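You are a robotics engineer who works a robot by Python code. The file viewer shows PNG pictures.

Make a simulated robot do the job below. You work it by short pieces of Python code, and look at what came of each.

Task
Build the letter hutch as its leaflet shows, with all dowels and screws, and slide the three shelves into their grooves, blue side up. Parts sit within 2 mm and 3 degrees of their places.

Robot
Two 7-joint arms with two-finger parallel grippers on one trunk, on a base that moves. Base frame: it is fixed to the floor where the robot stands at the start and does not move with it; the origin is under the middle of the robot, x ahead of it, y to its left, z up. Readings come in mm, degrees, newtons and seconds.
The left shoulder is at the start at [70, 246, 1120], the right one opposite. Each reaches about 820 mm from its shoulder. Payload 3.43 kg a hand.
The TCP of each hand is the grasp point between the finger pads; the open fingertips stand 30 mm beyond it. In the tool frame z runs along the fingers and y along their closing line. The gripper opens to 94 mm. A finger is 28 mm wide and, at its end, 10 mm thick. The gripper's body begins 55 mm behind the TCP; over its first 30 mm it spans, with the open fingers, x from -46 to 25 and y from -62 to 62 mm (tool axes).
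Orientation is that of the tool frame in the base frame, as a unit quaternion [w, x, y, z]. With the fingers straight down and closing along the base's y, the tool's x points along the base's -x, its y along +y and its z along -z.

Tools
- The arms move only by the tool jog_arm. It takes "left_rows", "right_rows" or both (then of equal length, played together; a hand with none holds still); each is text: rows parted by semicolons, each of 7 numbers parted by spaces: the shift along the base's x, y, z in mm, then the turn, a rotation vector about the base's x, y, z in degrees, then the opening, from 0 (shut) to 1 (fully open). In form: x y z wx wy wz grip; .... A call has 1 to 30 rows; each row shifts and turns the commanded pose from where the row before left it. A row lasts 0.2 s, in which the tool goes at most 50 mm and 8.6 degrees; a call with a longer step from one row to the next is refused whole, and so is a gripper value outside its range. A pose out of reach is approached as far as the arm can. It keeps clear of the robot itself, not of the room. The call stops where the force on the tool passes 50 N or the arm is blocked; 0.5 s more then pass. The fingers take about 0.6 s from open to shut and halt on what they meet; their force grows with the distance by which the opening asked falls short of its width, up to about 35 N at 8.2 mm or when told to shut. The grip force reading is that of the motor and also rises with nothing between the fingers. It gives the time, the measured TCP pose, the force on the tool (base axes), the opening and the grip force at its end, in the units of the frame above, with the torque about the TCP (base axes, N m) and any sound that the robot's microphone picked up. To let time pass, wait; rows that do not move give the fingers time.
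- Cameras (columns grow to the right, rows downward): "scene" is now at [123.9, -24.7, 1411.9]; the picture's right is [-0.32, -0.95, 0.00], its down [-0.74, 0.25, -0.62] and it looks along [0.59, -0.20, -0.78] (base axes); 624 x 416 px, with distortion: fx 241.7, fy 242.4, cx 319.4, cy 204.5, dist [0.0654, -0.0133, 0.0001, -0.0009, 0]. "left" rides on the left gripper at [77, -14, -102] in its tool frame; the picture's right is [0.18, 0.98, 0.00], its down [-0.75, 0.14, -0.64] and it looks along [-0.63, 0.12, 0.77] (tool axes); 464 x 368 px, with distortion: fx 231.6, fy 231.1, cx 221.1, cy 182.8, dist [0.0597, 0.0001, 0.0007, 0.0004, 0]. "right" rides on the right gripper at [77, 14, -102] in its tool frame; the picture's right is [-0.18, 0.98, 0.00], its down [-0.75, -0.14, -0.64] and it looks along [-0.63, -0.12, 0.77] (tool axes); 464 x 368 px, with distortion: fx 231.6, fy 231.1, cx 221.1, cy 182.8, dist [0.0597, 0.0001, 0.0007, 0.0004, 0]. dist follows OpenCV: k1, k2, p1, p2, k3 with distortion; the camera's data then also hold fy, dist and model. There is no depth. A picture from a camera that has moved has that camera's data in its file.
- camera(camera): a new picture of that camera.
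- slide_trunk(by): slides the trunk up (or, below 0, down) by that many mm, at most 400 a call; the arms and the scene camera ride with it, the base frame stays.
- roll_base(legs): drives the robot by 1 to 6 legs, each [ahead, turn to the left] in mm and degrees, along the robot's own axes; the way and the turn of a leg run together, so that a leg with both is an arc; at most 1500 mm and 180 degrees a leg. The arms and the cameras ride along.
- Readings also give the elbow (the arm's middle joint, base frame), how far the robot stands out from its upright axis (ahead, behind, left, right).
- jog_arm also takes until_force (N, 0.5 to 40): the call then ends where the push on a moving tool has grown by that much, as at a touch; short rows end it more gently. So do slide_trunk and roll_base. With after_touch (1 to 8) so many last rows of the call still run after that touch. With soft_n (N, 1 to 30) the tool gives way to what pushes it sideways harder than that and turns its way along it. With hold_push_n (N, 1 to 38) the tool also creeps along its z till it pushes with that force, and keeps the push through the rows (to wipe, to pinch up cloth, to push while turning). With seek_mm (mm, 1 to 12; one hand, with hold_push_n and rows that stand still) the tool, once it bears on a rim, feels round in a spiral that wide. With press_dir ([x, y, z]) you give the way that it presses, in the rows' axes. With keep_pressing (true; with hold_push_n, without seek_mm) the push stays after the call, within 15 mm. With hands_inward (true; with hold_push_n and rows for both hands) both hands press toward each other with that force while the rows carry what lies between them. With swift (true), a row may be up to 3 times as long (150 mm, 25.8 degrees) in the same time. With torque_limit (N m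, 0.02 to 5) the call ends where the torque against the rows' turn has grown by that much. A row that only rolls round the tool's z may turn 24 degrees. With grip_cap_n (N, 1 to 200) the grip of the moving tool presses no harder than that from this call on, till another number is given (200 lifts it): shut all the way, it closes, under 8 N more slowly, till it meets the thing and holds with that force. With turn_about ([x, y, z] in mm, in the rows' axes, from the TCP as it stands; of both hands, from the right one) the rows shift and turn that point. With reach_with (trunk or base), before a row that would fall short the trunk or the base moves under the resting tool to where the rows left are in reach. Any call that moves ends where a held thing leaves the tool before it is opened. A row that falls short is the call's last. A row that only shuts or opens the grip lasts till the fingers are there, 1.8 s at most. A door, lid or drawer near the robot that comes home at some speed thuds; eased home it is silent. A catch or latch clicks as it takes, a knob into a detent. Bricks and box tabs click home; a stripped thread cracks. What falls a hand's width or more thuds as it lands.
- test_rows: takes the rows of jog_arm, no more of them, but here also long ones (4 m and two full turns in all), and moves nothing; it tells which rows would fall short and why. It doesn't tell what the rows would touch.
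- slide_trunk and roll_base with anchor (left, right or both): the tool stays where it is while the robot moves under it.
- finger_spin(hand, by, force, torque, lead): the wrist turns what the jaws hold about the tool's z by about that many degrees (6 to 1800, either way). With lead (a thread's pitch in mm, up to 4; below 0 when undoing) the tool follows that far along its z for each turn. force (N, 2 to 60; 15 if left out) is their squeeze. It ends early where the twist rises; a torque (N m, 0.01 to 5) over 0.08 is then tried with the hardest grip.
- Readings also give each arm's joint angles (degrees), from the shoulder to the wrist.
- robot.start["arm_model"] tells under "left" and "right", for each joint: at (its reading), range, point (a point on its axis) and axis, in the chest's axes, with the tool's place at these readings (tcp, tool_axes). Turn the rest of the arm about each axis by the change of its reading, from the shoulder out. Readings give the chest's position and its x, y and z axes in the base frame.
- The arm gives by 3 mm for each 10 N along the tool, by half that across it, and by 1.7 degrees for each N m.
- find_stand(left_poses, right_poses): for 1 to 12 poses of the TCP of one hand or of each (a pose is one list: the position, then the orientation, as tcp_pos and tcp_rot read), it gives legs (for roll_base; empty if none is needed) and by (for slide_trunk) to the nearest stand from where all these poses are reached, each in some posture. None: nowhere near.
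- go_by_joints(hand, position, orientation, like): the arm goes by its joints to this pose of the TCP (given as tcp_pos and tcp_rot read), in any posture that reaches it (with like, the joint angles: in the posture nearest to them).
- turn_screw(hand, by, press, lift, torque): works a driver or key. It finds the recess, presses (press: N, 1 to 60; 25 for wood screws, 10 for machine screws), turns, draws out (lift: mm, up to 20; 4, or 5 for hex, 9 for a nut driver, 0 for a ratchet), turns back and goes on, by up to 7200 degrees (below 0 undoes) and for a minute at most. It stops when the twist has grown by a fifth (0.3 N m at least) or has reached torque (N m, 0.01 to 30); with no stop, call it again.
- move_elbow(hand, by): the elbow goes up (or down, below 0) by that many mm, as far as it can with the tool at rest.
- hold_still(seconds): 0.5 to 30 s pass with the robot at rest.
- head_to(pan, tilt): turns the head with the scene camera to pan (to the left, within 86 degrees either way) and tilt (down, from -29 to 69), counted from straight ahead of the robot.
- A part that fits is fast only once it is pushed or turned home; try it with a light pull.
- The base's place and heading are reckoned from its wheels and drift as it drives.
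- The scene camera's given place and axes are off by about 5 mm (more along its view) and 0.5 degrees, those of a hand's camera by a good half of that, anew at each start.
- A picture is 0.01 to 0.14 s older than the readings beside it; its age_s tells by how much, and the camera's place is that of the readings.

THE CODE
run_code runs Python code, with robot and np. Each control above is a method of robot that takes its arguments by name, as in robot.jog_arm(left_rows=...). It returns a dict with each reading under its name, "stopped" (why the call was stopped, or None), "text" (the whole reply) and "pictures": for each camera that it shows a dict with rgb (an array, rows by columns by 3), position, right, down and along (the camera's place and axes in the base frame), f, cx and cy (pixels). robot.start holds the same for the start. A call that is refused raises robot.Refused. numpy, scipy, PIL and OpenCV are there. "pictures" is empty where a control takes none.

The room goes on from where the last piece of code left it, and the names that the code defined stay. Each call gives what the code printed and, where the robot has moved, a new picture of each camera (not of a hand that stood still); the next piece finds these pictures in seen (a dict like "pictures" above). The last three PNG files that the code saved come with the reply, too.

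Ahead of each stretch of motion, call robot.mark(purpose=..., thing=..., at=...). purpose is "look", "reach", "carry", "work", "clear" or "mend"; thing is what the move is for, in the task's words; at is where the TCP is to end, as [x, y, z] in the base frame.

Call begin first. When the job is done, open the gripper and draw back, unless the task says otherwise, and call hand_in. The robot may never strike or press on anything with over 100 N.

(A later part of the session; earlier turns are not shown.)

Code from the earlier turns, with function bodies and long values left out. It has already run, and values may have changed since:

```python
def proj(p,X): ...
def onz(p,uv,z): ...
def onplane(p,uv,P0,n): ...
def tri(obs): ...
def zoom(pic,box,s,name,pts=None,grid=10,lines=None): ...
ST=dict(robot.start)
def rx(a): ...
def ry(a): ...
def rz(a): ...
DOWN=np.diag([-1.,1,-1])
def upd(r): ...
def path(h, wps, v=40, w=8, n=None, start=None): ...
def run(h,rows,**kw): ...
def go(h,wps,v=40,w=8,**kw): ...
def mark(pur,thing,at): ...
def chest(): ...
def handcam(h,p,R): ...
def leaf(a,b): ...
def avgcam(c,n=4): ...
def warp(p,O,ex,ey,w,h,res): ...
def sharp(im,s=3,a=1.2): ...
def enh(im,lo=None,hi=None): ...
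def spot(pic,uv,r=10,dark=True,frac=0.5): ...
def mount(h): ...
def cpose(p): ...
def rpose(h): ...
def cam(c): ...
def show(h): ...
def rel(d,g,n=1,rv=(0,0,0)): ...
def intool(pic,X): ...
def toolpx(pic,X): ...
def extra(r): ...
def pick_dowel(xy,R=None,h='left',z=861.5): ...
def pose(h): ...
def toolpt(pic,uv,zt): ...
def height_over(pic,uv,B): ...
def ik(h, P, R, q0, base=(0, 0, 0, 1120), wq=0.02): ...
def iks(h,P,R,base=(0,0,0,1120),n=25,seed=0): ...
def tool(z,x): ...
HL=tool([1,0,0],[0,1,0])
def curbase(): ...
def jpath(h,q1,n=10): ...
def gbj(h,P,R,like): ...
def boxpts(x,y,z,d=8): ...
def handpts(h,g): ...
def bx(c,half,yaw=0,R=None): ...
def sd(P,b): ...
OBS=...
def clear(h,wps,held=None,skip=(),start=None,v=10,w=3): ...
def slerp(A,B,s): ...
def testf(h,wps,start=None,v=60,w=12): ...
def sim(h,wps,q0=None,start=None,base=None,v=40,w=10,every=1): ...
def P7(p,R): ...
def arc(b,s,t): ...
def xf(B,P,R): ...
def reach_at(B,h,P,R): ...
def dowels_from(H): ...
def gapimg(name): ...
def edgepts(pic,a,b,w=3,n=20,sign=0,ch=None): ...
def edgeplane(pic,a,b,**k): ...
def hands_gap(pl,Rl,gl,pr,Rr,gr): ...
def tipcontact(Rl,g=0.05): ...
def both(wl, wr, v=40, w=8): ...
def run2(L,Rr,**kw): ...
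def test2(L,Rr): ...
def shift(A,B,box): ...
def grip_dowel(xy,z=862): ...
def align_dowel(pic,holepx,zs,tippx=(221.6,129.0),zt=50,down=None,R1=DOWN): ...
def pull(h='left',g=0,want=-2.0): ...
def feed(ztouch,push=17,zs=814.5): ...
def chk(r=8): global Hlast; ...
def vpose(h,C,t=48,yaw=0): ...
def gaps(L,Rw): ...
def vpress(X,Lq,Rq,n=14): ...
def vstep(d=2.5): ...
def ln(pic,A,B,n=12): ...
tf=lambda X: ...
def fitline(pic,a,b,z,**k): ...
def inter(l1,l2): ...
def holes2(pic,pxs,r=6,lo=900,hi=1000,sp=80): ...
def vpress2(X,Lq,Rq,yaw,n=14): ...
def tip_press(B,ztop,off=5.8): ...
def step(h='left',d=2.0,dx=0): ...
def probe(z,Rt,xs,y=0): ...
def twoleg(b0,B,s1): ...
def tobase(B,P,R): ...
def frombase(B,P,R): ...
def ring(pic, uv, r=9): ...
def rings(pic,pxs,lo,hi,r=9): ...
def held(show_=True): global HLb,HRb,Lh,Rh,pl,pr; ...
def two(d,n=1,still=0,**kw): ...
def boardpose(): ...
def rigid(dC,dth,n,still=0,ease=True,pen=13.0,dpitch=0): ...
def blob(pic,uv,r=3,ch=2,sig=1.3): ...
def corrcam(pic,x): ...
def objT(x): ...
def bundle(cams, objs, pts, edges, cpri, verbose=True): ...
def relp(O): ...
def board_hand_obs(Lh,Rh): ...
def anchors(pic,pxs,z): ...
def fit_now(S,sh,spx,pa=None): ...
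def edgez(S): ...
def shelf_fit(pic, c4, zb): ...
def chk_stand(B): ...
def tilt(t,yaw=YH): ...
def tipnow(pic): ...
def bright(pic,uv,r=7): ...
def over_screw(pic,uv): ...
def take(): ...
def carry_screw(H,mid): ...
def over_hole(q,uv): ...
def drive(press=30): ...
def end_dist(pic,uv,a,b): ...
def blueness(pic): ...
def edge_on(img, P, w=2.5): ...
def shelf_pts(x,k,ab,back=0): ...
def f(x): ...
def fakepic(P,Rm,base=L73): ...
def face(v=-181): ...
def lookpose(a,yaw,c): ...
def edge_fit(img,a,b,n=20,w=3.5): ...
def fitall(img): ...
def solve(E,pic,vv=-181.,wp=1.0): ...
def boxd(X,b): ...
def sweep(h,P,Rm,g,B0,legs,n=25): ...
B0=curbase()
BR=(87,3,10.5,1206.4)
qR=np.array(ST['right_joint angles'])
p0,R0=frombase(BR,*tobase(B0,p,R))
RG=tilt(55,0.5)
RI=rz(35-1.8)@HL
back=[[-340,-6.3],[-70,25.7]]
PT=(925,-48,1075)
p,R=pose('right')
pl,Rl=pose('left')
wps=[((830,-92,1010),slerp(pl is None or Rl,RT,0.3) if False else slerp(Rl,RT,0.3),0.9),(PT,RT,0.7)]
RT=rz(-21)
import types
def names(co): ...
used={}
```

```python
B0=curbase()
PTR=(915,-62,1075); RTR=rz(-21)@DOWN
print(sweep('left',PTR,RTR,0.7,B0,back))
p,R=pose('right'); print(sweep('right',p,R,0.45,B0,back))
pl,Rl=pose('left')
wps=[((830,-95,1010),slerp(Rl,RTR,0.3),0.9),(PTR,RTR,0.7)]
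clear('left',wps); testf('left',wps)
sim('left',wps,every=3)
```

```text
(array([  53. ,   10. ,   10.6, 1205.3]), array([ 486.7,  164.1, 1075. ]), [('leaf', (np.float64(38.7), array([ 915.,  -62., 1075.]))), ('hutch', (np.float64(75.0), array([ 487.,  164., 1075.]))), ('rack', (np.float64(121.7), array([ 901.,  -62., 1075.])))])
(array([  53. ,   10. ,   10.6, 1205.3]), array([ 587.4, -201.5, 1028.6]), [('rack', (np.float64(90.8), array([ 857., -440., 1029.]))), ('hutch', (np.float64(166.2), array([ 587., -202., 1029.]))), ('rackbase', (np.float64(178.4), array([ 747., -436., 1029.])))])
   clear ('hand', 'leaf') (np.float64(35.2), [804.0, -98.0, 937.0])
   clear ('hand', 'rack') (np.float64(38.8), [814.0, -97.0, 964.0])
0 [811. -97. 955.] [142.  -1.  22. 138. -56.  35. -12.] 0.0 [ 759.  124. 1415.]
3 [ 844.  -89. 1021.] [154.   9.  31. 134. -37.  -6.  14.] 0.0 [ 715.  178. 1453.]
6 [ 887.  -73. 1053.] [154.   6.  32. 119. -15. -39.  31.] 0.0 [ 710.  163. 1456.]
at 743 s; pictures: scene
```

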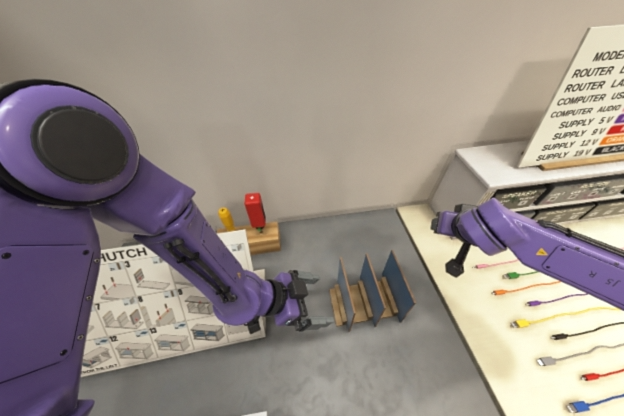

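```python
mark('reach','hutch top (to steady it for the shelves)',(525,200,1001))
r=go('left',wps,v=40,w=8)
show('left')
if r['stopped'] is None and np.linalg.norm(pose('left')[0]-np.array(PTR))<12:
    r=robot.roll_base(legs=back); upd(r); print(r['stopped'])
    print(curbase()); show('left'); show('right')
S30=avgcam('scene',8); L75=avgcam('left',8); R43=avgcam('right',8)
```

```text
left pos [ 915.23  -60.53 1074.04] read [ 915.96  -60.89 1074.9 ] z [-0.002, 0.003, -1.0] y [0.355, 0.935, 0.002] F [ 0.47  0.18 -0.1 ] Tq [ 0.02 -0.    0.01] open 66.0 0.0 
   j [150.9, 3.2, 31.2, 105.5, -5.4, -61.4, 45.0] elb [ 723.36  147.85 1444.4 ] stop None
None
(np.float64(56.26683211316264), np.float64(11.637164772794552), np.float64(10.559855425041599), np.float64(1205.3))
left pos [ 488.53  167.35 1073.5 ] read [ 488.28  167.29 1073.8 ] z [0.001, 0.002, -1.0] y [0.026, 1.0, 0.002] F [-0.71  1.01  0.  ] Tq [ 0.03 -0.01  0.01] open 66.0 0.0 
   j [150.8, 3.2, 31.2, 105.4, -5.4, -61.4, 44.9] elb [ 239.18  294.69 1447.2 ] stop None
right pos [ 588.01 -200.13 1028.15] read [ 588.26 -200.61 1028.6 ] z [0.612, -0.041, -0.79] y [0.068, 0.998, 0.001] F [-0.1  -0.57  0.7 ] Tq [ 0.02 -0.03 -0.05] open 42.1 0.1 
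   j [72.5, 79.9, 102.9, 133.1, 22.4, 89.7, -134.0] elb [ 296.53 -478.09 1190.8 ] stop None
at 750 s; pictures: scene, right, left
```

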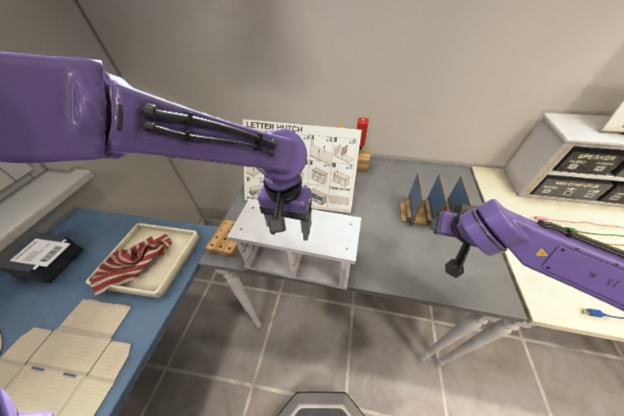

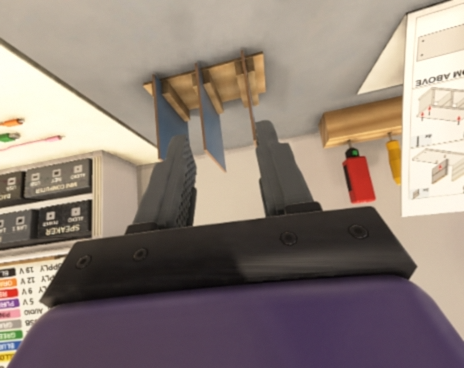

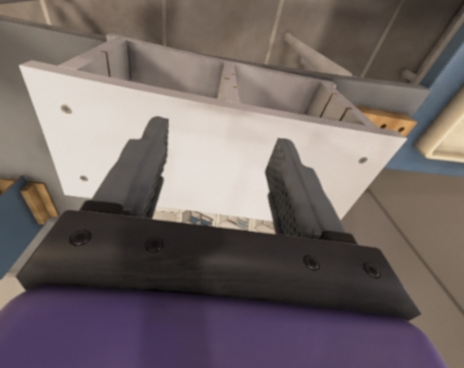

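```python
zoom(L75,(10,20,240,130),6,'a.png')
zoom(L75,(200,40,430,150),6,'b.png')
zoom(R43,(130,35,290,185),6,'c.png')
```

```text
at 750 s; pictures: a.png, b.png, c.png
```

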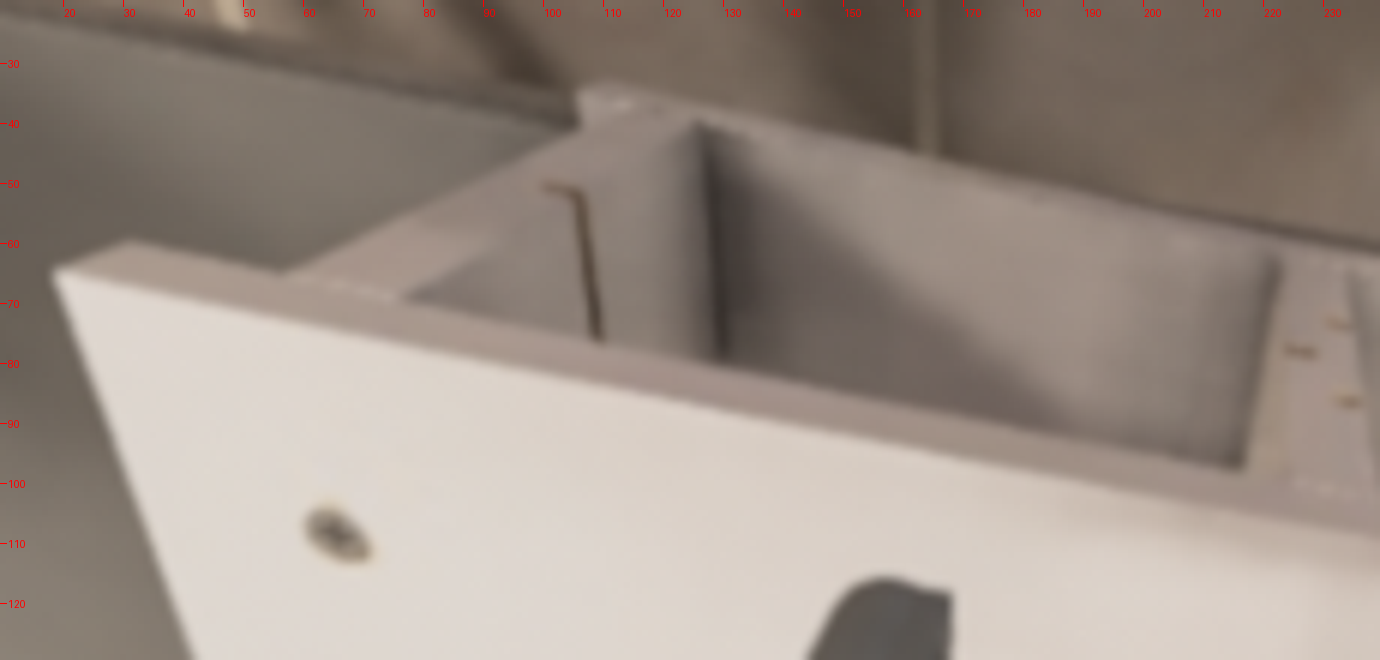

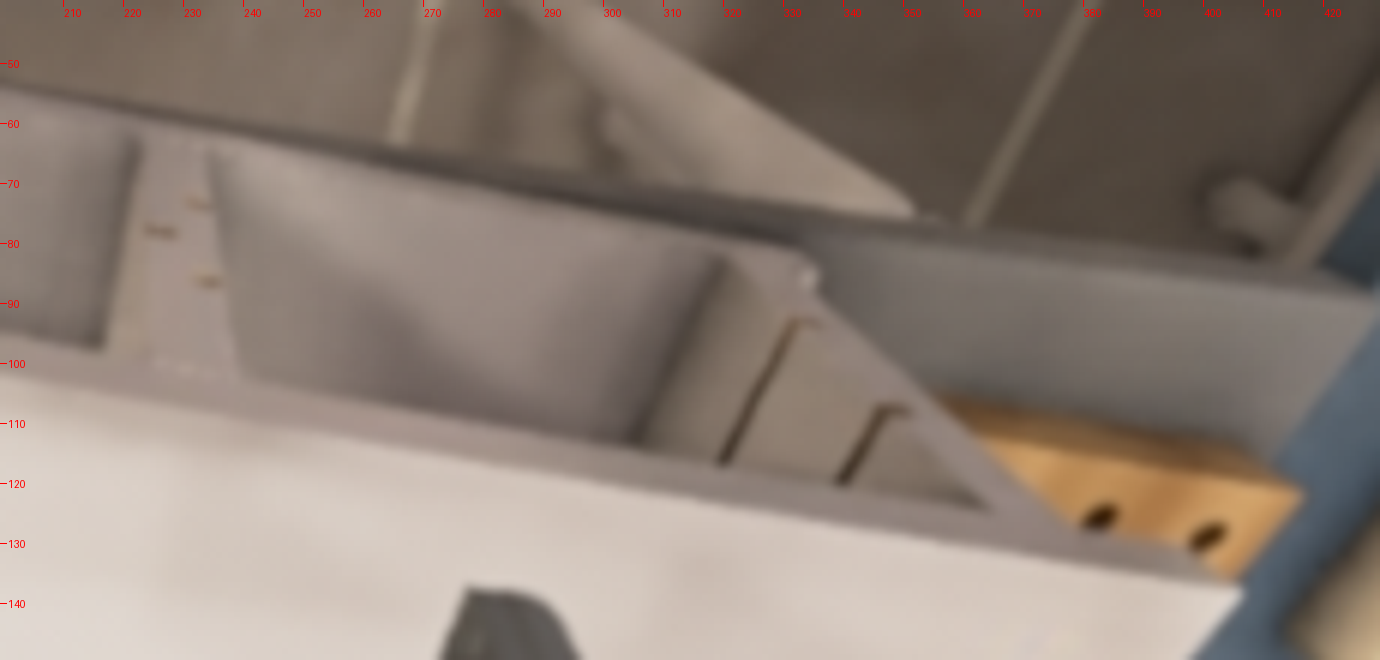

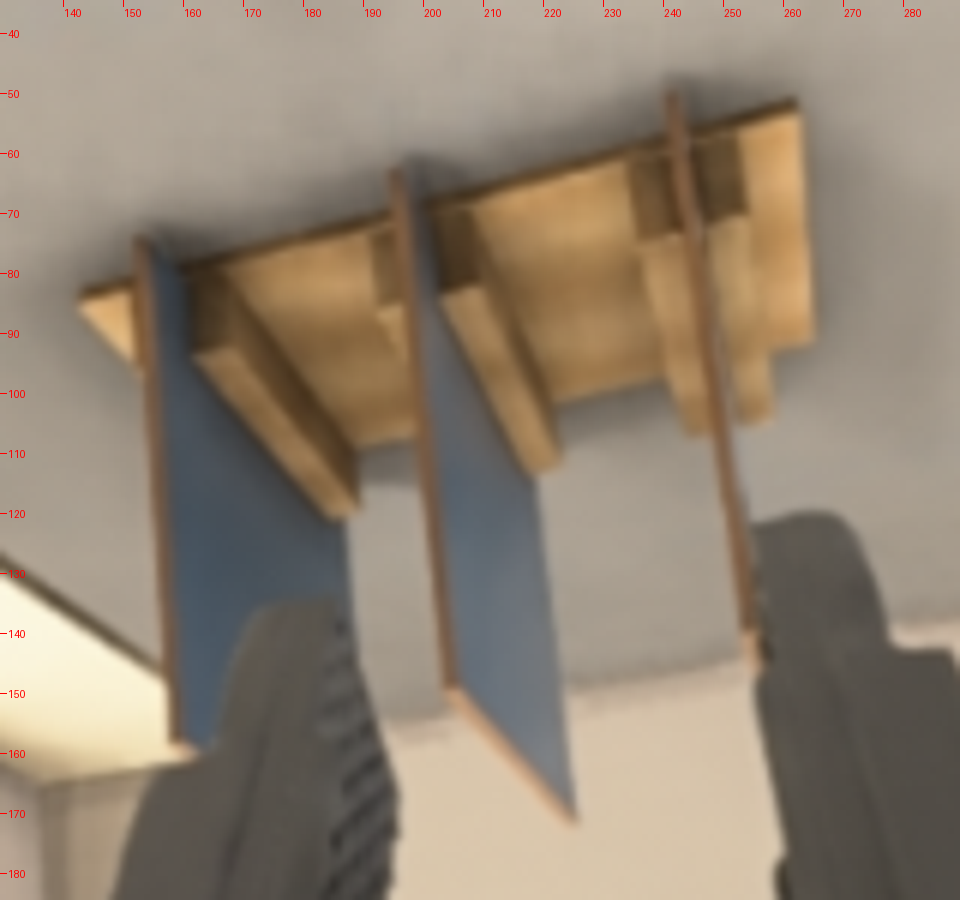

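```python
A=onz(L75,(18.2,64.4),970.5); Bc=onz(L75,(407,137.6),970.5)
print(A,Bc,np.linalg.norm(A-Bc),np.degrees(np.arctan2(-(Bc-A)[0],(Bc-A)[1])))
tdir=(Bc-A)/np.linalg.norm(Bc-A); nh=np.array([tdir[1],-tdir[0],0])
for nm,uv in (('R side',(102.5,50.7)),('div R',(226.2,78)),('div L low',(232.8,73.5)),('div L up',(234,86.3)),('L low',(334,93)),('L up',(348.3,107.6))):
    print(nm,onplane(L75,uv,A,nh))
for nm,b,t in (('s1',(241.6,49.5),(254.5,140)),('s2',(195.3,62.8),(204.7,149)),('s3',(152.8,74),(158.8,158))):
    print(nm,onz(R43,b,806),onz(R43,t,946))
print(onz(R43,(225,171.7),946))
```

```text
[486.97   7.87 970.5 ] [496.89 349.88 970.5 ] 342.15296732236067 -1.66052600111607
R side [487.83  37.34 883.97]
div R [491.8  174.35 885.6 ]
div L low [492.06 183.25 861.43]
div L up [492.04 182.64 910.02]
L low [496.   319.21 861.25]
L up [495.94 317.38 910.4 ]
s1 [ 758.34 -180.82  806.  ] [ 753.93 -181.6   946.  ]
s2 [ 759.82 -250.97  806.  ] [ 752.22 -248.79  946.  ]
s3 [ 760.35 -320.27  806.  ] [ 753.72 -316.48  946.  ]
[ 883.05 -246.92  946.  ]
at 750 s; pictures: none, as the robot has not moved
```

```python
YH=-1.66; YRK=0.8
OBS['hutch']=(np.array([562.,177.,885.5]),np.array([70.,170.,85.]),rz(YH))
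OBS['rack']=(np.array([824.,-250.,876.]),np.array([70.,73.,70.]),rz(YRK))
RG=tilt(60,YRK)
G1=np.array([761.,-181.,901.])
pre=G1-62*RG[:,2]
wl=[((512,200,1010),rz(YH)@DOWN,0.7)]
wr=[(pre,RG,0.3)]
clear('left',wl); clear('right',wr)
Lr,Rr=both(wl,wr,v=30,w=6)
print(len(Lr),len(Rr)); print(test2(Lr,Rr)); print(gaps(Lr,Rr))
```

```text
clear ('hand', 'hutch') (np.float64(9.5), [512.0, 200.0, 1010.0])
   clear ('hand', 'rack') (np.float64(12.7), [707.0, -182.0, 932.0])
6 6
every row is in reach
[241, 244, 249, 254, 260, 266]
at 750 s; pictures: scene
```

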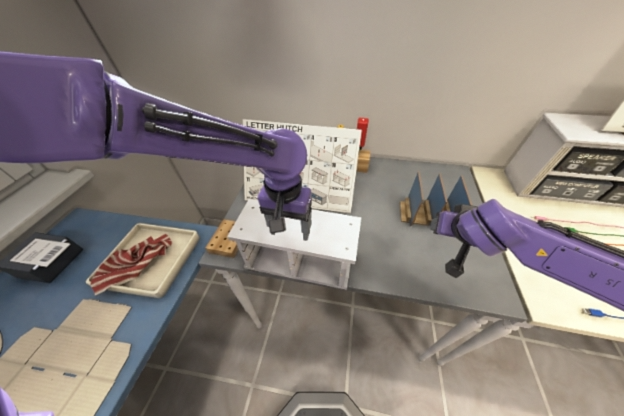

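```python
mark('reach','first shelf',G1)
r=run2(Lr,Rr)
show('left'); show('right')
R44=avgcam('right',8); L76=avgcam('left',8)
pts=[proj(R44,np.array([755,-181,z])) for z in (806,840,880,920,946)]
zoom(R44,(150,0,330,225),5,'a.png',pts=pts)
```

```text
left pos [ 511.22  199.32 1010.77] read [ 511.17  198.9  1010.5 ] z [-0.001, 0.002, -1.0] y [0.027, 1.0, 0.002] F [-1.08  0.02 -0.1 ] Tq [ 0.02 -0.02  0.  ] open 66.0 0.0 
   j [141.6, 2.6, 25.7, 102.4, -11.1, -53.1, 39.4] elb [ 273.46  303.88 1414.4 ] stop None
right pos [ 708.04 -181.91  931.29] read [ 707.95 -182.3   931.8 ] z [0.864, 0.011, -0.503] y [-0.014, 1.0, -0.004] F [ 0.15  0.17 -0.2 ] Tq [-0.02  0.02  0.01] open 28.3 0.1 
   j [59.2, 63.8, 96.3, 108.0, -10.6, 62.2, -109.2] elb [ 347.3  -435.68 1129.5 ] stop None
at 752 s; pictures: scene, right, left, a.png
```

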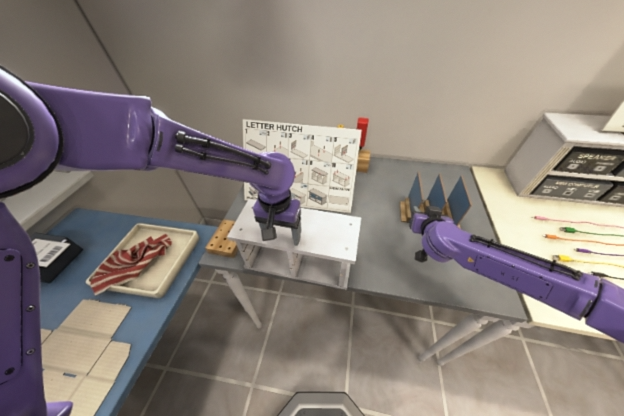

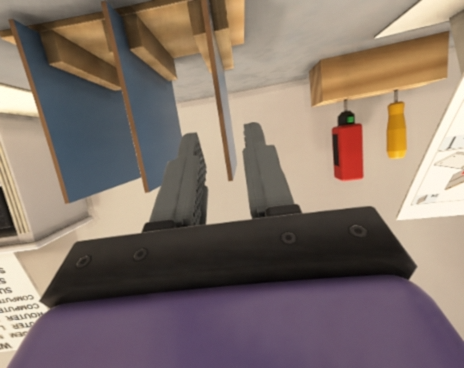

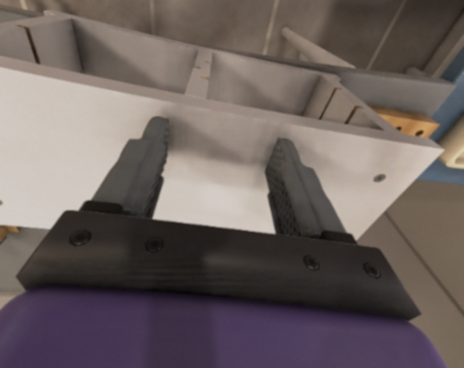

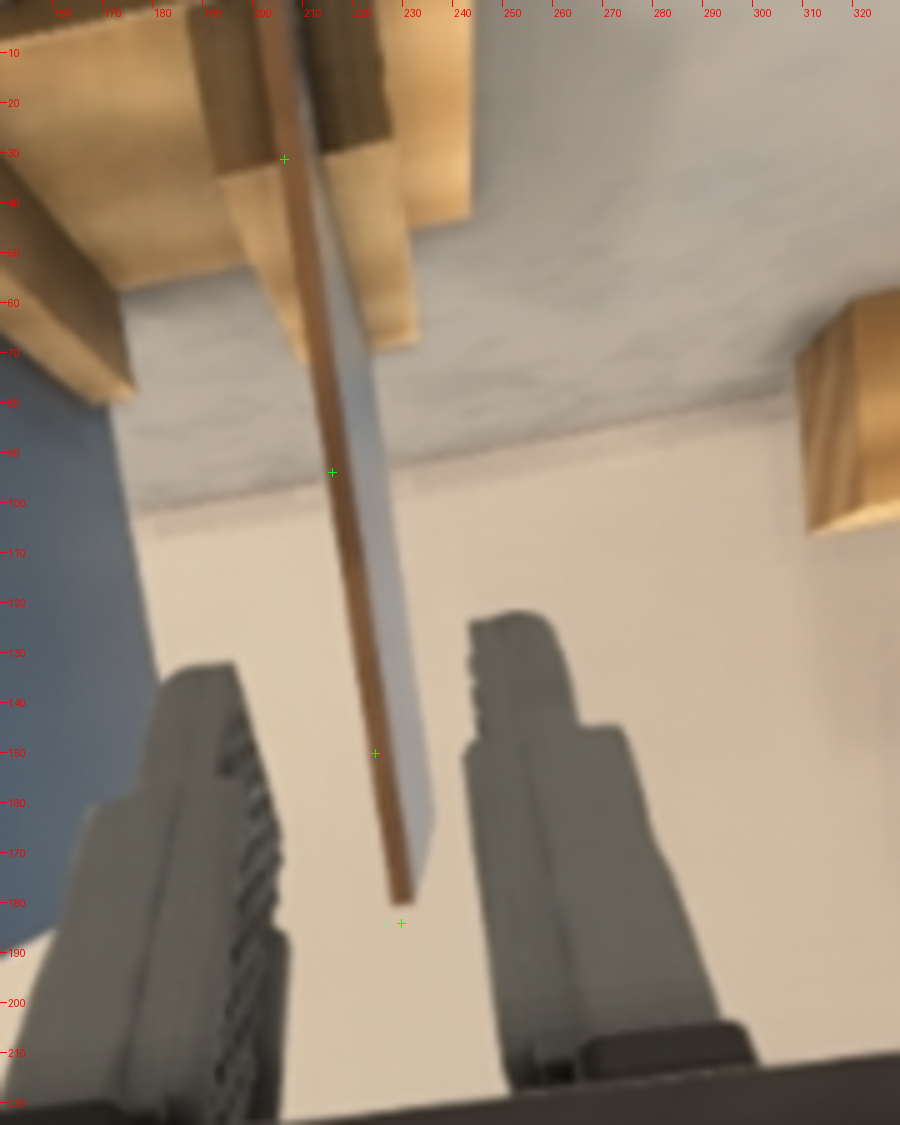

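```python
print(tri([(R43,(254.5,140)),(R44,(230.3,180.3))]))
print(tri([(R43,(204.7,149)),(R44,(146.5,191.5))]))
print(tri([(R43,(158.8,158)),(R44,(68,202))]))
zoom(R44,(0,0,200,215),5,'a.png')
for uv in ((204.2,2),(208.5,32),(218,100),(230.3,180.3)):
    X=onplane(R44,uv,np.array([755,0,0.]),np.array([1,0,0.])); print(X,intool(R44,X))
X=onplane(R44,(236.5,163),np.array([894,0,0.]),np.array([1,0,0.])); print(X,intool(R44,X))
X=onplane(R44,(224,70),np.array([894,0,0.]),np.array([1,0,0.])); print(X,intool(R44,X))
print(R44['position'])
```

```text
(array([ 759.58, -181.06,  943.81]), [array([ 0.48, -0.04]), array([-0.8 ,  0.05])])
(array([ 760.3 , -249.98,  943.14]), [array([0.6 , 0.15]), array([-1.12, -0.11])])
(array([ 763.78, -320.09,  942.82]), [array([0.84, 0.4 ]), array([-1.85, -0.28])])
[ 755.   -179.58  823.2 ] [69.39  1.66 94.64]
[ 755.   -179.69  840.6 ] [54.36  1.49 85.89]
[ 755.   -180.19  884.17] [16.71  0.83 63.97]
[ 755.   -180.14  943.14] [-34.26   0.66  34.3 ]
[ 894.   -177.25  942.99] [-104.07    1.57  154.53]
[ 894.   -176.1   825.53] [ -2.57   3.14 213.63]
[ 581.06 -168.99  915.5 ]
at 752 s; pictures: a.png
```

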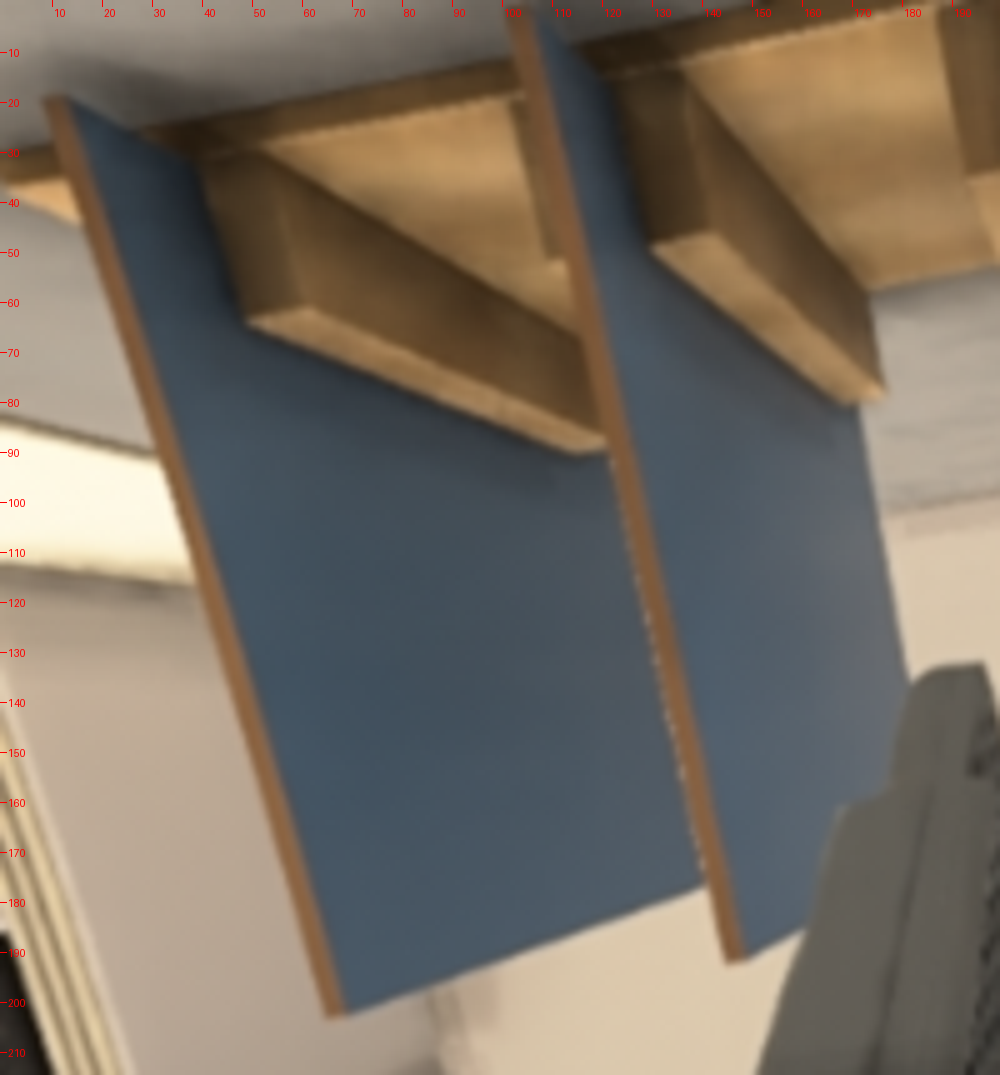

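```python
p,R=pose('right')
G1=np.array([765.5,-181.4,899.])
d=G1-p
rows=rel(d*0.6,0.25,2)+rel(d*0.4,0.2,2)+rel((0,0,0),0.2,1)
r=run('right',rows)
show('right')
R45=avgcam('right',4)
for uv in ():
    pass
pts=[proj(R45,np.array([759.5,-180.5,z])) for z in (806,840,860,880,920,943.7)]
zoom(R45,(150,0,330,225),5,'a.png',pts=pts)
```

```text
right pos [ 766.27 -182.37  898.86] read [ 765.68 -181.99  899.  ] z [0.867, 0.011, -0.497] y [-0.014, 1.0, -0.003] F [-0.78 -0.19 -0.8 ] Tq [ 0.02  0.02 -0.03] open 19.1 0.0 
   j [58.4, 54.4, 97.2, 90.6, -8.6, 52.6, -107.7] elb [ 369.54 -400.68 1108.7 ] stop None
at 753 s; pictures: scene, right, a.png
```

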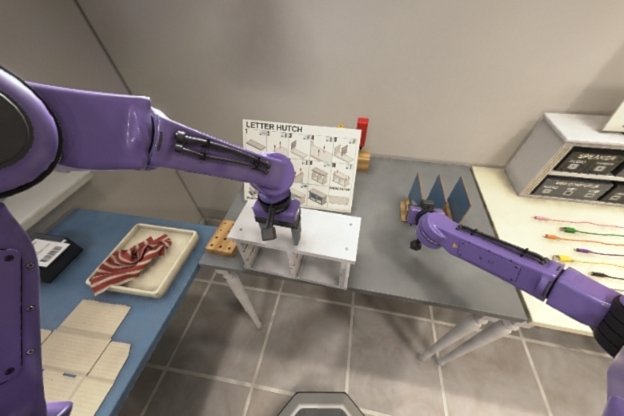

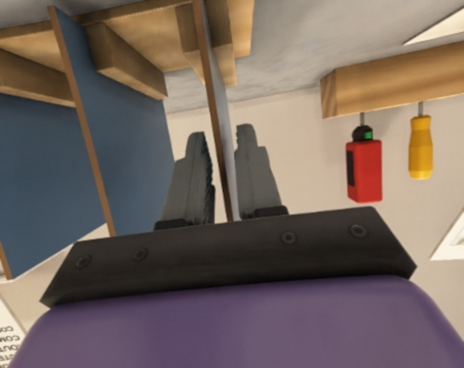

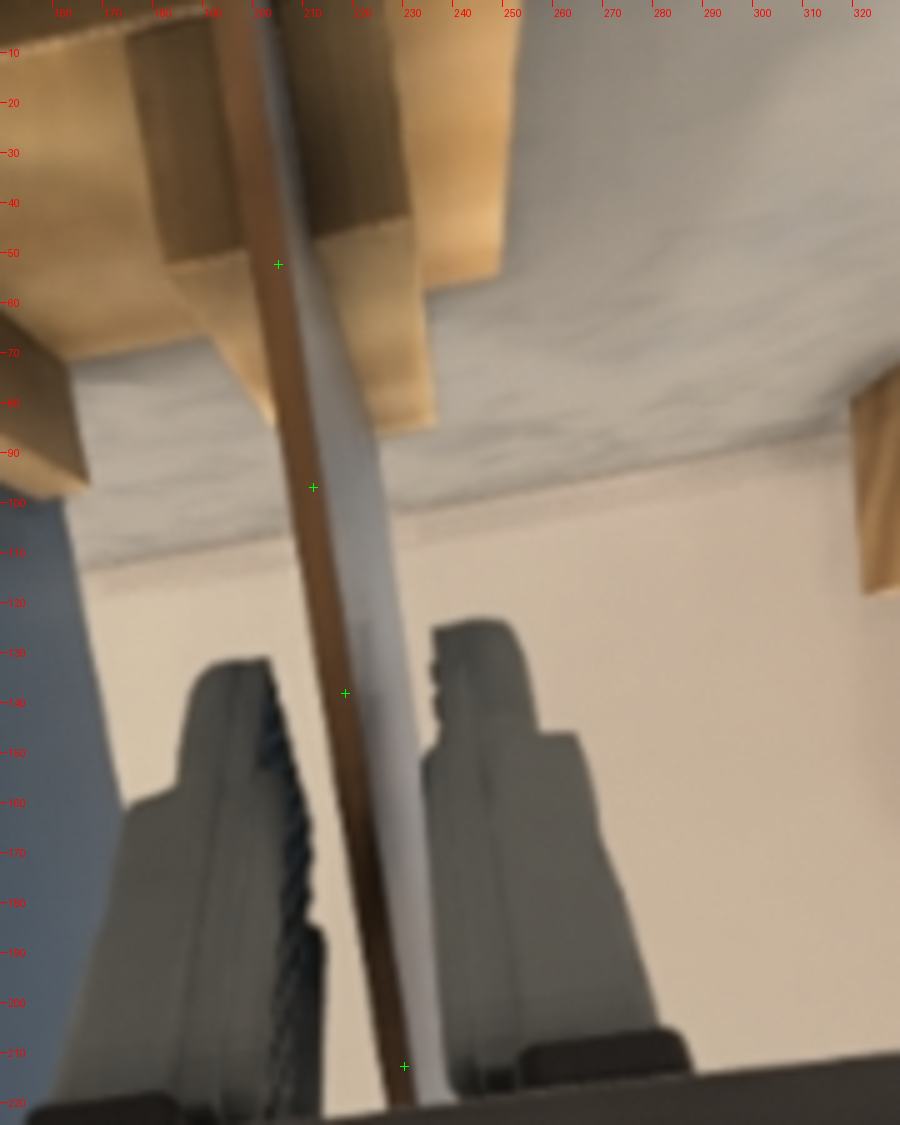

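```python
r=run('right',rel((0,0,0),0.0,3))
show('right')
PG1=pose('right')
R46=avgcam('right',6)
zoom(R46,(150,0,330,225),5,'a.png')
```

```text
right pos [ 766.14 -181.99  900.01] read [ 765.71 -181.23  899.8 ] z [0.867, 0.012, -0.499] y [-0.014, 1.0, -0.002] F [-0.28 -1.5   0.2 ] Tq [ 0.03  0.06 -0.02] open 7.7 34.4 
   j [58.5, 54.4, 97.2, 90.6, -8.3, 52.6, -107.9] elb [ 369.54 -400.68 1108.7 ] stop None
at 754 s; pictures: scene, right, a.png
```

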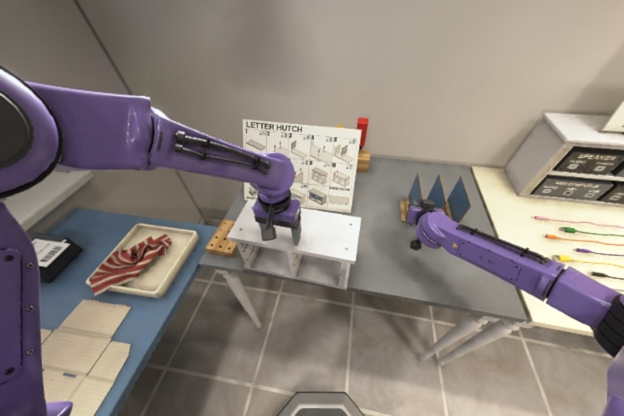

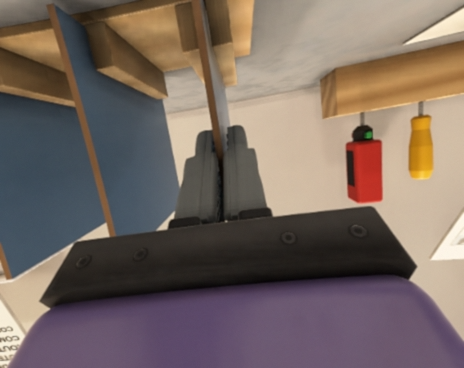

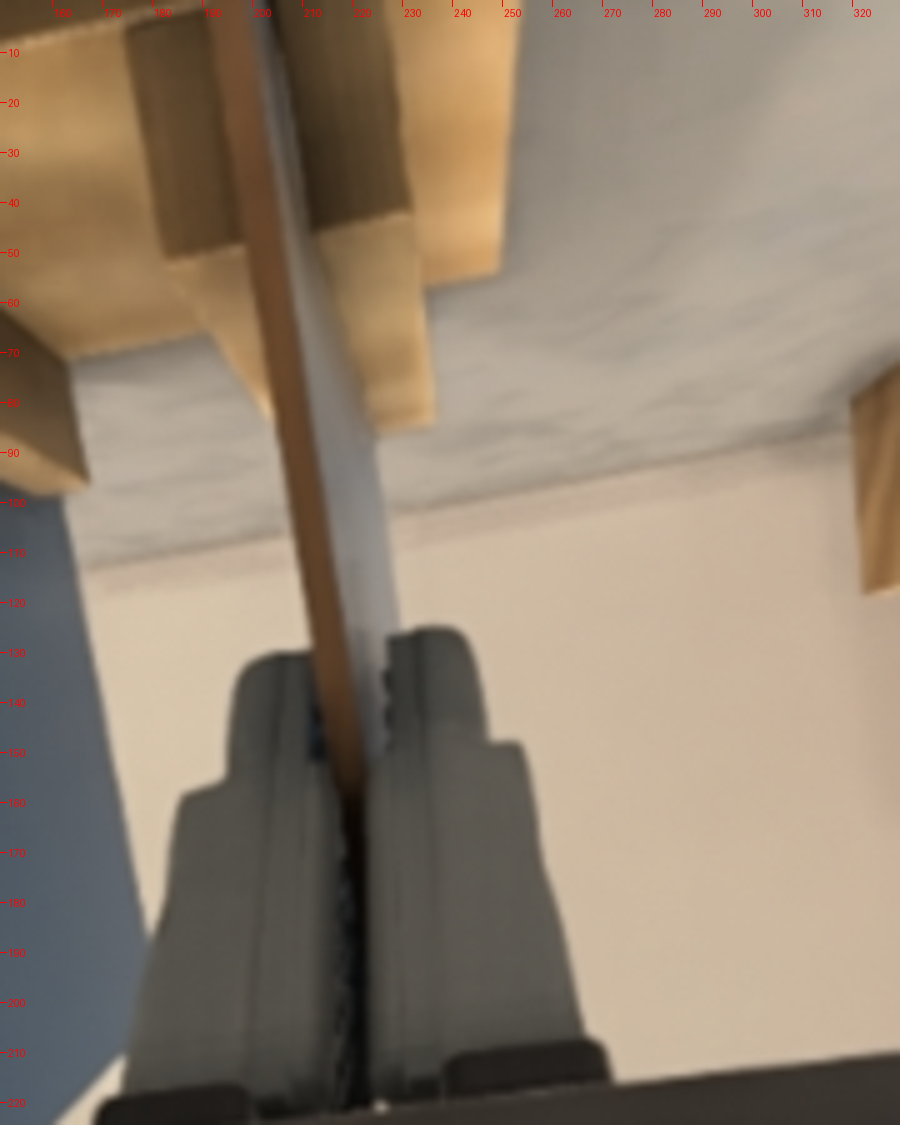

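```python
pg,Rg=PG1
SW=139.
RS_rack=rz(YRK)@rx(-90)   # shelf frame (e1 = slide direction, e2 = left, e3 = blue normal) as it stands in the rack
print(RS_rack)
SC=np.array([759.5,pg[1]-0.1,874.3])+RS_rack[:,0]*SW/2     # shelf centre
SHC=Rg.T@(SC-pg); SHR=Rg.T@RS_rack
SHC[1]=0
print(SHC,SHR)
def shelf_tool():
    g=np.linspace(-SW/2,SW/2,15)
    return np.array([SHC+SHR@np.array([a,b,0]) for a in g for b in g])
def tcp_for(C,Rs):
    Rt=Rs@SHR.T; return np.array(C)-Rt@SHC,Rt
RH=rz(YH)
def front(v): return 487.0+(v-7.9)*np.tan(np.radians(1.66))
def baypose(v,z,gap,yaw=0,roll=0,pitch=0):
    Rs=RH@rz(yaw)@ry(pitch)@rx(roll)
    C=np.array([front(v),v,z])-RH[:,0]*gap-Rs[:,0]*SW/2
    return tcp_for(C,Rs)
PI,RI=baypose(250.7,861.3,22)
print(PI,RI)
OBS['rack']=(np.array([830.,-285.,875.]),np.array([70.,38.,70.]),rz(YRK))
OBS['rackbase']=(np.array([830.,-250.,818.]),np.array([51.,103.,18.]),rz(YRK))
w1=pg+rz(YRK)@np.array([-25,0,45.])
wps=[(w1,Rg,0.),((660,-175,950),slerp(Rg,RI,0.08),0.),((560,-160,930),slerp(Rg,RI,0.35),0.),((440,-135,895),slerp(Rg,RI,0.7),0.),((345,-50,875),slerp(Rg,RI,0.95),0.),((330,60,865),RI,0.),(PI,RI,0.)]
clear('right',wps,held=shelf_tool())
print(testf('right',wps))
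sim('right',wps,every=2)
print(len(path('right',wps,v=40,w=8)))
```

```text
[[ 1.   -0.   -0.01]
 [ 0.01  0.    1.  ]
 [ 0.   -1.    0.  ]]
[-9.05  0.   67.31] [[-0.5   0.87 -0.  ]
 [-0.    0.    1.  ]
 [ 0.87  0.5  -0.  ]]
[339.   229.47 861.32] [[-0.47 -0.    0.88]
 [ 0.88  0.    0.47]
 [-0.    1.   -0.  ]]
   clear ('hand', 'rack') (np.float64(33.6), [762.0, -182.0, 908.0])
   clear ('held', 'table') (np.float64(13.3), [762.0, -182.0, 908.0])
   clear ('held', 'rackbase') (np.float64(-16.2), [758.0, -182.0, 915.0])
   clear ('held', 'hutch') (np.float64(-12.2), [367.0, -70.0, 880.0])
every row is in reach
0 [ 754. -182.  923.] [  60.   58.   97.   96.   -7.   56. -110.] 0.0 [ 366. -414. 1119.]
2 [ 714. -180.  947.] [  60.   64.   98.  108.   -8.   61. -109.] 0.0 [ 346. -437. 1133.]
4 [ 660. -175.  950.] [  57.   71.   98.  120.  -13.   64. -101.] 0.0 [ 320. -458. 1142.]
6 [ 593. -165.  937.] [ 48.  79.  96. 131. -27.  58. -75.] 0.0 [ 286. -479. 1151.]
8 [ 530. -154.  921.] [ 40.  83.  92. 137. -49.  58. -47.] 0.0 [ 263. -488. 1157.]
10 [ 470. -141.  904.] [ 31.  82.  87. 138. -75.  65. -23.] 0.0 [ 255. -489. 1147.]
12 [ 416. -114.  890.] [ 24.  75.  82. 136. -95.  76. -13.] 0.0 [ 257. -478. 1110.]
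14 [369. -71. 880.] [  17.   63.   80.  131. -108.   86.  -11.] 0.0 [ 255. -451. 1055.]
16 [340. -13. 872.] [  13.   49.   81.  124. -113.   91.  -13.] 0.0 [ 248. -407.  999.]
18 [330.  60. 865.] [  12.   34.   83.  115. -112.   92.  -17.] 0.0 [ 242. -344.  954.]
20 [334. 128. 864.] [  12.   21.   85.  105. -108.   90.  -20.] 0.0 [ 240. -283.  931.]
22 [337. 196. 862.] [  13.    8.   87.   94. -105.   89.  -21.] 0.0 [ 236. -218.  923.]
25
at 754 s; pictures: scene
```

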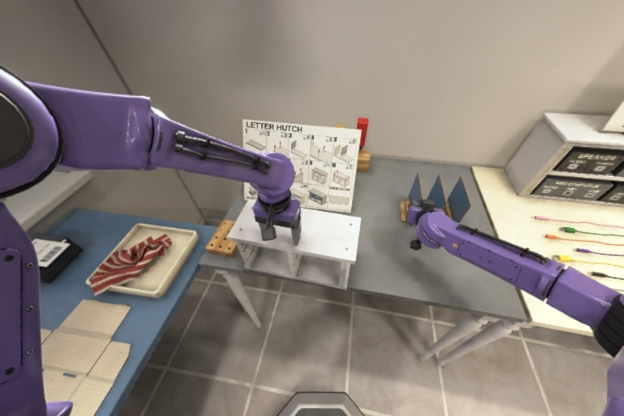

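```python
wps=[(w1,Rg,0.),((660,-180,950),slerp(Rg,RI,0.08),0.),((555,-175,930),slerp(Rg,RI,0.35),0.),((430,-165,890),slerp(Rg,RI,0.68),0.),((335,-115,870),slerp(Rg,RI,0.88),0.),((310,-10,863),slerp(Rg,RI,0.97),0.),((318,130,862),RI,0.),(PI,RI,0.)]
clear('right',wps[1:],held=shelf_tool(),start=(w1,Rg))
clear('right',wps[1:-1],held=shelf_tool(),start=(w1,Rg))
print(testf('right',wps))
sim('right',wps,every=2)
print(len(path('right',wps,v=40,w=8)))
```

```text
clear ('held', 'rackbase') (np.float64(14.4), [732.0, -182.0, 946.0])
   clear ('held', 'hutch') (np.float64(22.1), [339.0, 229.0, 861.0])
   clear ('held', 'rackbase') (np.float64(14.4), [732.0, -182.0, 946.0])
   clear ('held', 'hutch') (np.float64(24.6), [328.0, -86.0, 868.0])
every row is in reach
0 [ 754. -182.  923.] [  60.   58.   97.   96.   -7.   56. -110.] 0.0 [ 366. -414. 1119.]
2 [ 714. -182.  947.] [  60.   65.   98.  108.   -8.   60. -109.] 0.0 [ 345. -438. 1134.]
4 [ 660. -180.  950.] [  56.   72.   98.  120.  -13.   63. -101.] 0.0 [ 317. -460. 1144.]
6 [ 590. -177.  937.] [ 48.  81.  96. 131. -27.  56. -73.] 0.0 [ 277. -484. 1159.]
8 [ 524. -173.  920.] [ 40.  87.  90. 137. -52.  56. -43.] 0.0 [ 251. -495. 1171.]
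10 [ 461. -168.  900.] [ 32.  87.  83. 138. -80.  63. -19.] 0.0 [ 242. -497. 1167.]
12 [ 398. -148.  883.] [  24.   81.   77.  136. -102.   77.   -8.] 0.0 [ 245. -489. 1135.]
14 [ 335. -115.  870.] [  15.   69.   74.  130. -118.   92.   -7.] 0.0 [ 243. -469. 1079.]
16 [318. -45. 865.] [  12.   54.   77.  125. -118.   95.  -14.] 0.0 [ 243. -425. 1016.]
18 [312.  25. 863.] [  11.   40.   79.  118. -116.   95.  -18.] 0.0 [ 240. -370.  968.]
20 [316.  95. 862.] [  12.   27.   82.  110. -111.   94.  -21.] 0.0 [ 238. -310.  939.]
22 [325. 163. 862.] [  13.   14.   84.   99. -107.   92.  -21.] 0.0 [ 237. -247.  924.]
24 [339. 229. 861.] [  15.    2.   86.   87. -103.   89.  -20.] 0.0 [ 238. -184.  925.]
26
at 754 s; pictures: scene
```

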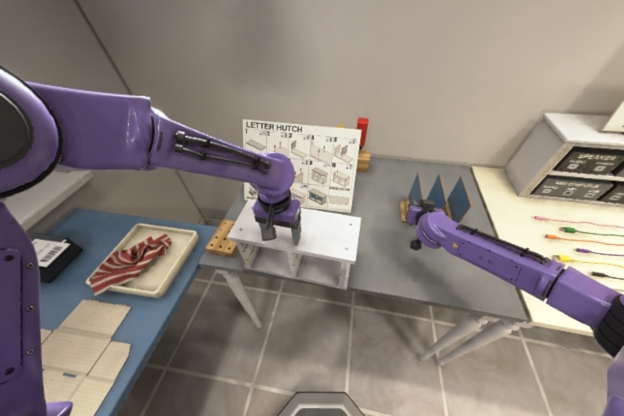

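```python
mark('carry','first shelf to the lower left grooves',PI)
r=run('right',rel(rz(YRK)@np.array([-25,0.,47]),0.0,3))
show('right')
Rx=cam('right')
if abs(ST['right_force'][2])<2.5 and ST['right_opening']>6.5:
    r=go('right',wps[1:],v=40,w=8)
    show('right')
R47=avgcam('right',10); L77=avgcam('left',10); S31=avgcam('scene',6)
zoom(R47,(120,0,330,225),5,'a.png')
zoom(L77,(170,10,400,140),6,'b.png')
```

```text
right pos [ 742.25 -181.79  948.24] read [ 741.35 -181.69  948.3 ] z [0.866, 0.011, -0.5] y [-0.014, 1.0, -0.003] F [-0.75 -0.83 -1.2 ] Tq [0.01 0.03 0.  ] open 7.7 35.0 
   j [63.3, 60.5, 96.0, 101.8, -5.2, 59.3, -112.3] elb [ 360.17 -424.84 1134.2 ] stop None
right pos [336.87 230.74 860.84] read [336.78 230.18 861.  ] z [0.883, 0.47, 0.002] y [-0.001, -0.003, 1.0] F [0.21 0.29 0.  ] Tq [-0.04  0.05  0.02] open 7.7 35.2 
   j [14.4, 1.2, 86.6, 86.0, -103.4, 89.0, -20.0] elb [ 234.09 -181.78  923.4 ] stop None
at 761 s; pictures: scene, right, a.png, b.png
```

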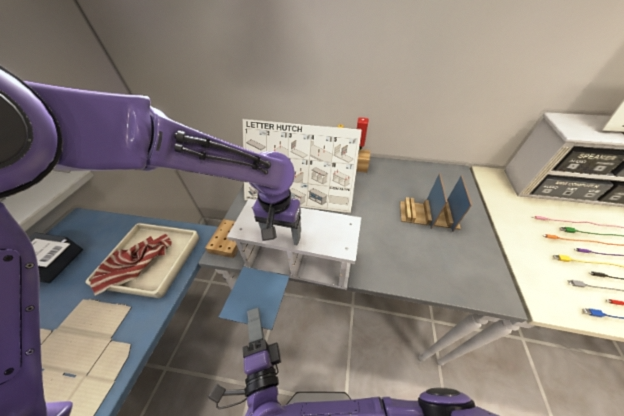

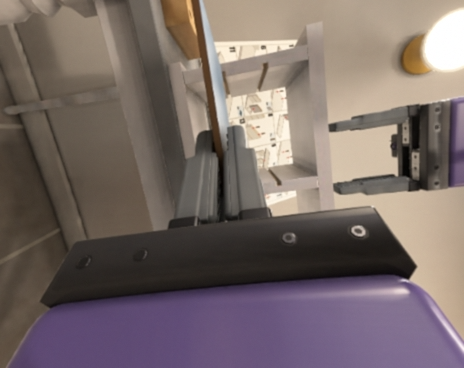

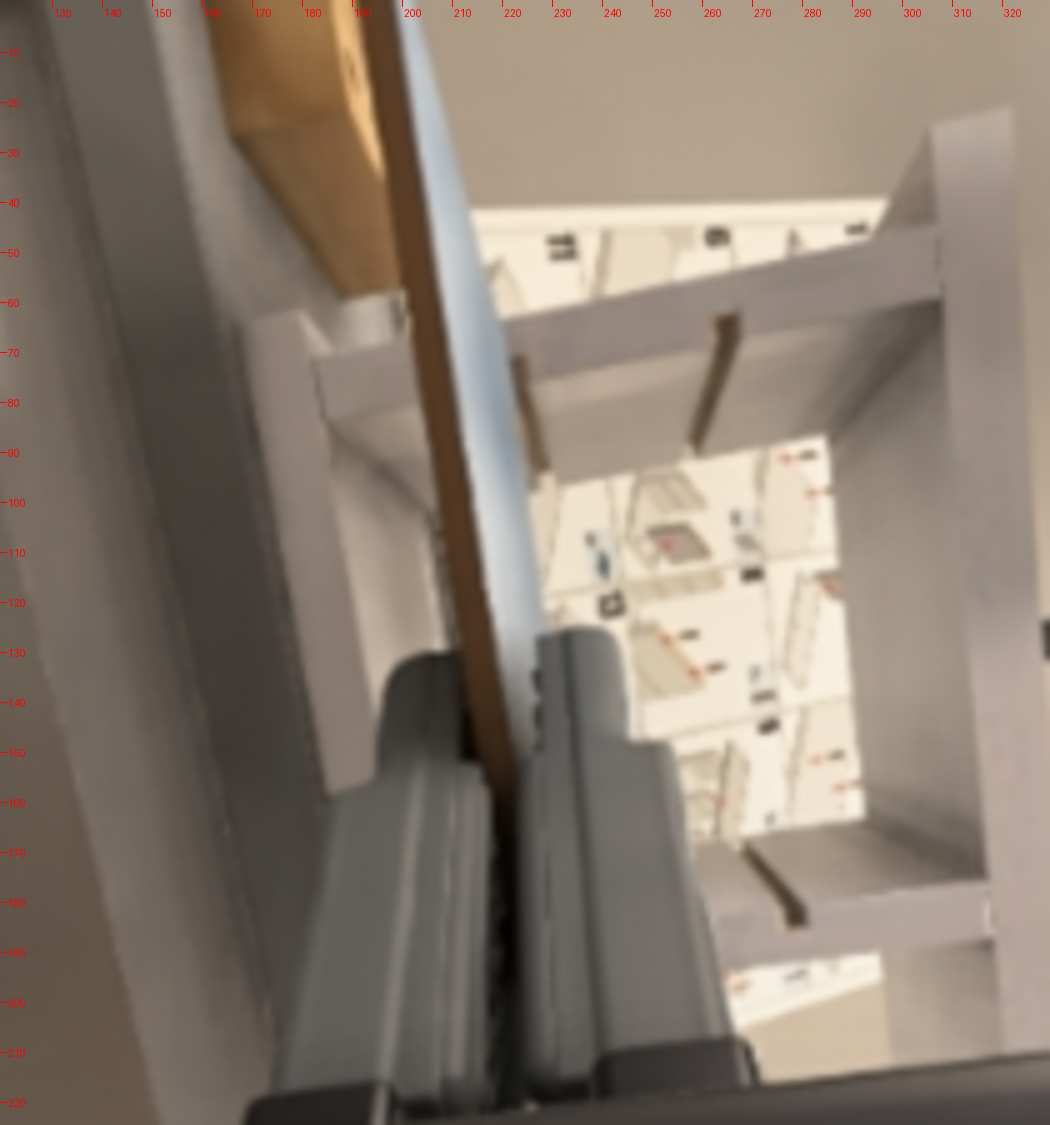

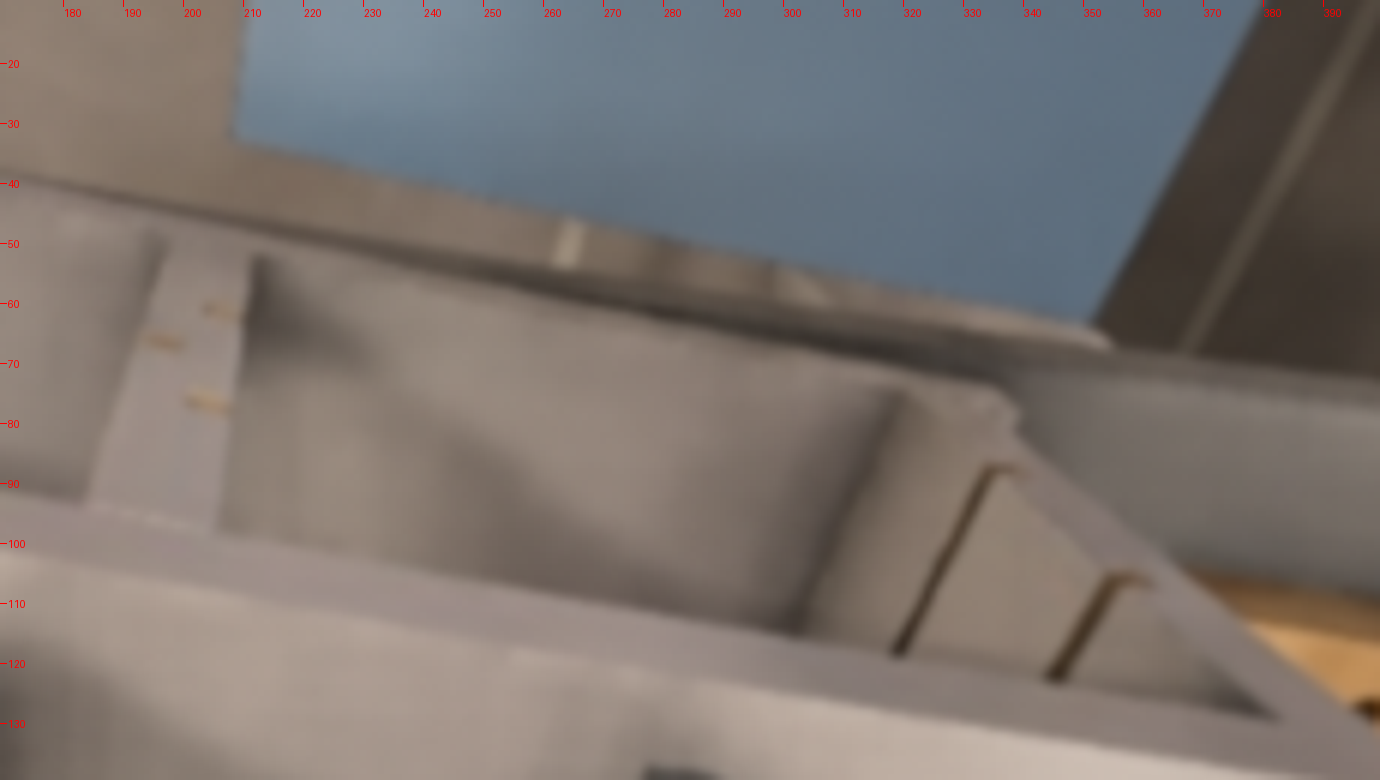

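```python
R47=avgcam('right',25); L77=avgcam('left',25)
zoom(R47,(195,35,285,110),14,'a.png',grid=5)
zoom(L77,(185,20,235,85),16,'b.png',grid=5)
zoom(L77,(315,50,375,115),16,'c.png',grid=5)
```

```text
at 761 s; pictures: a.png, b.png, c.png
```

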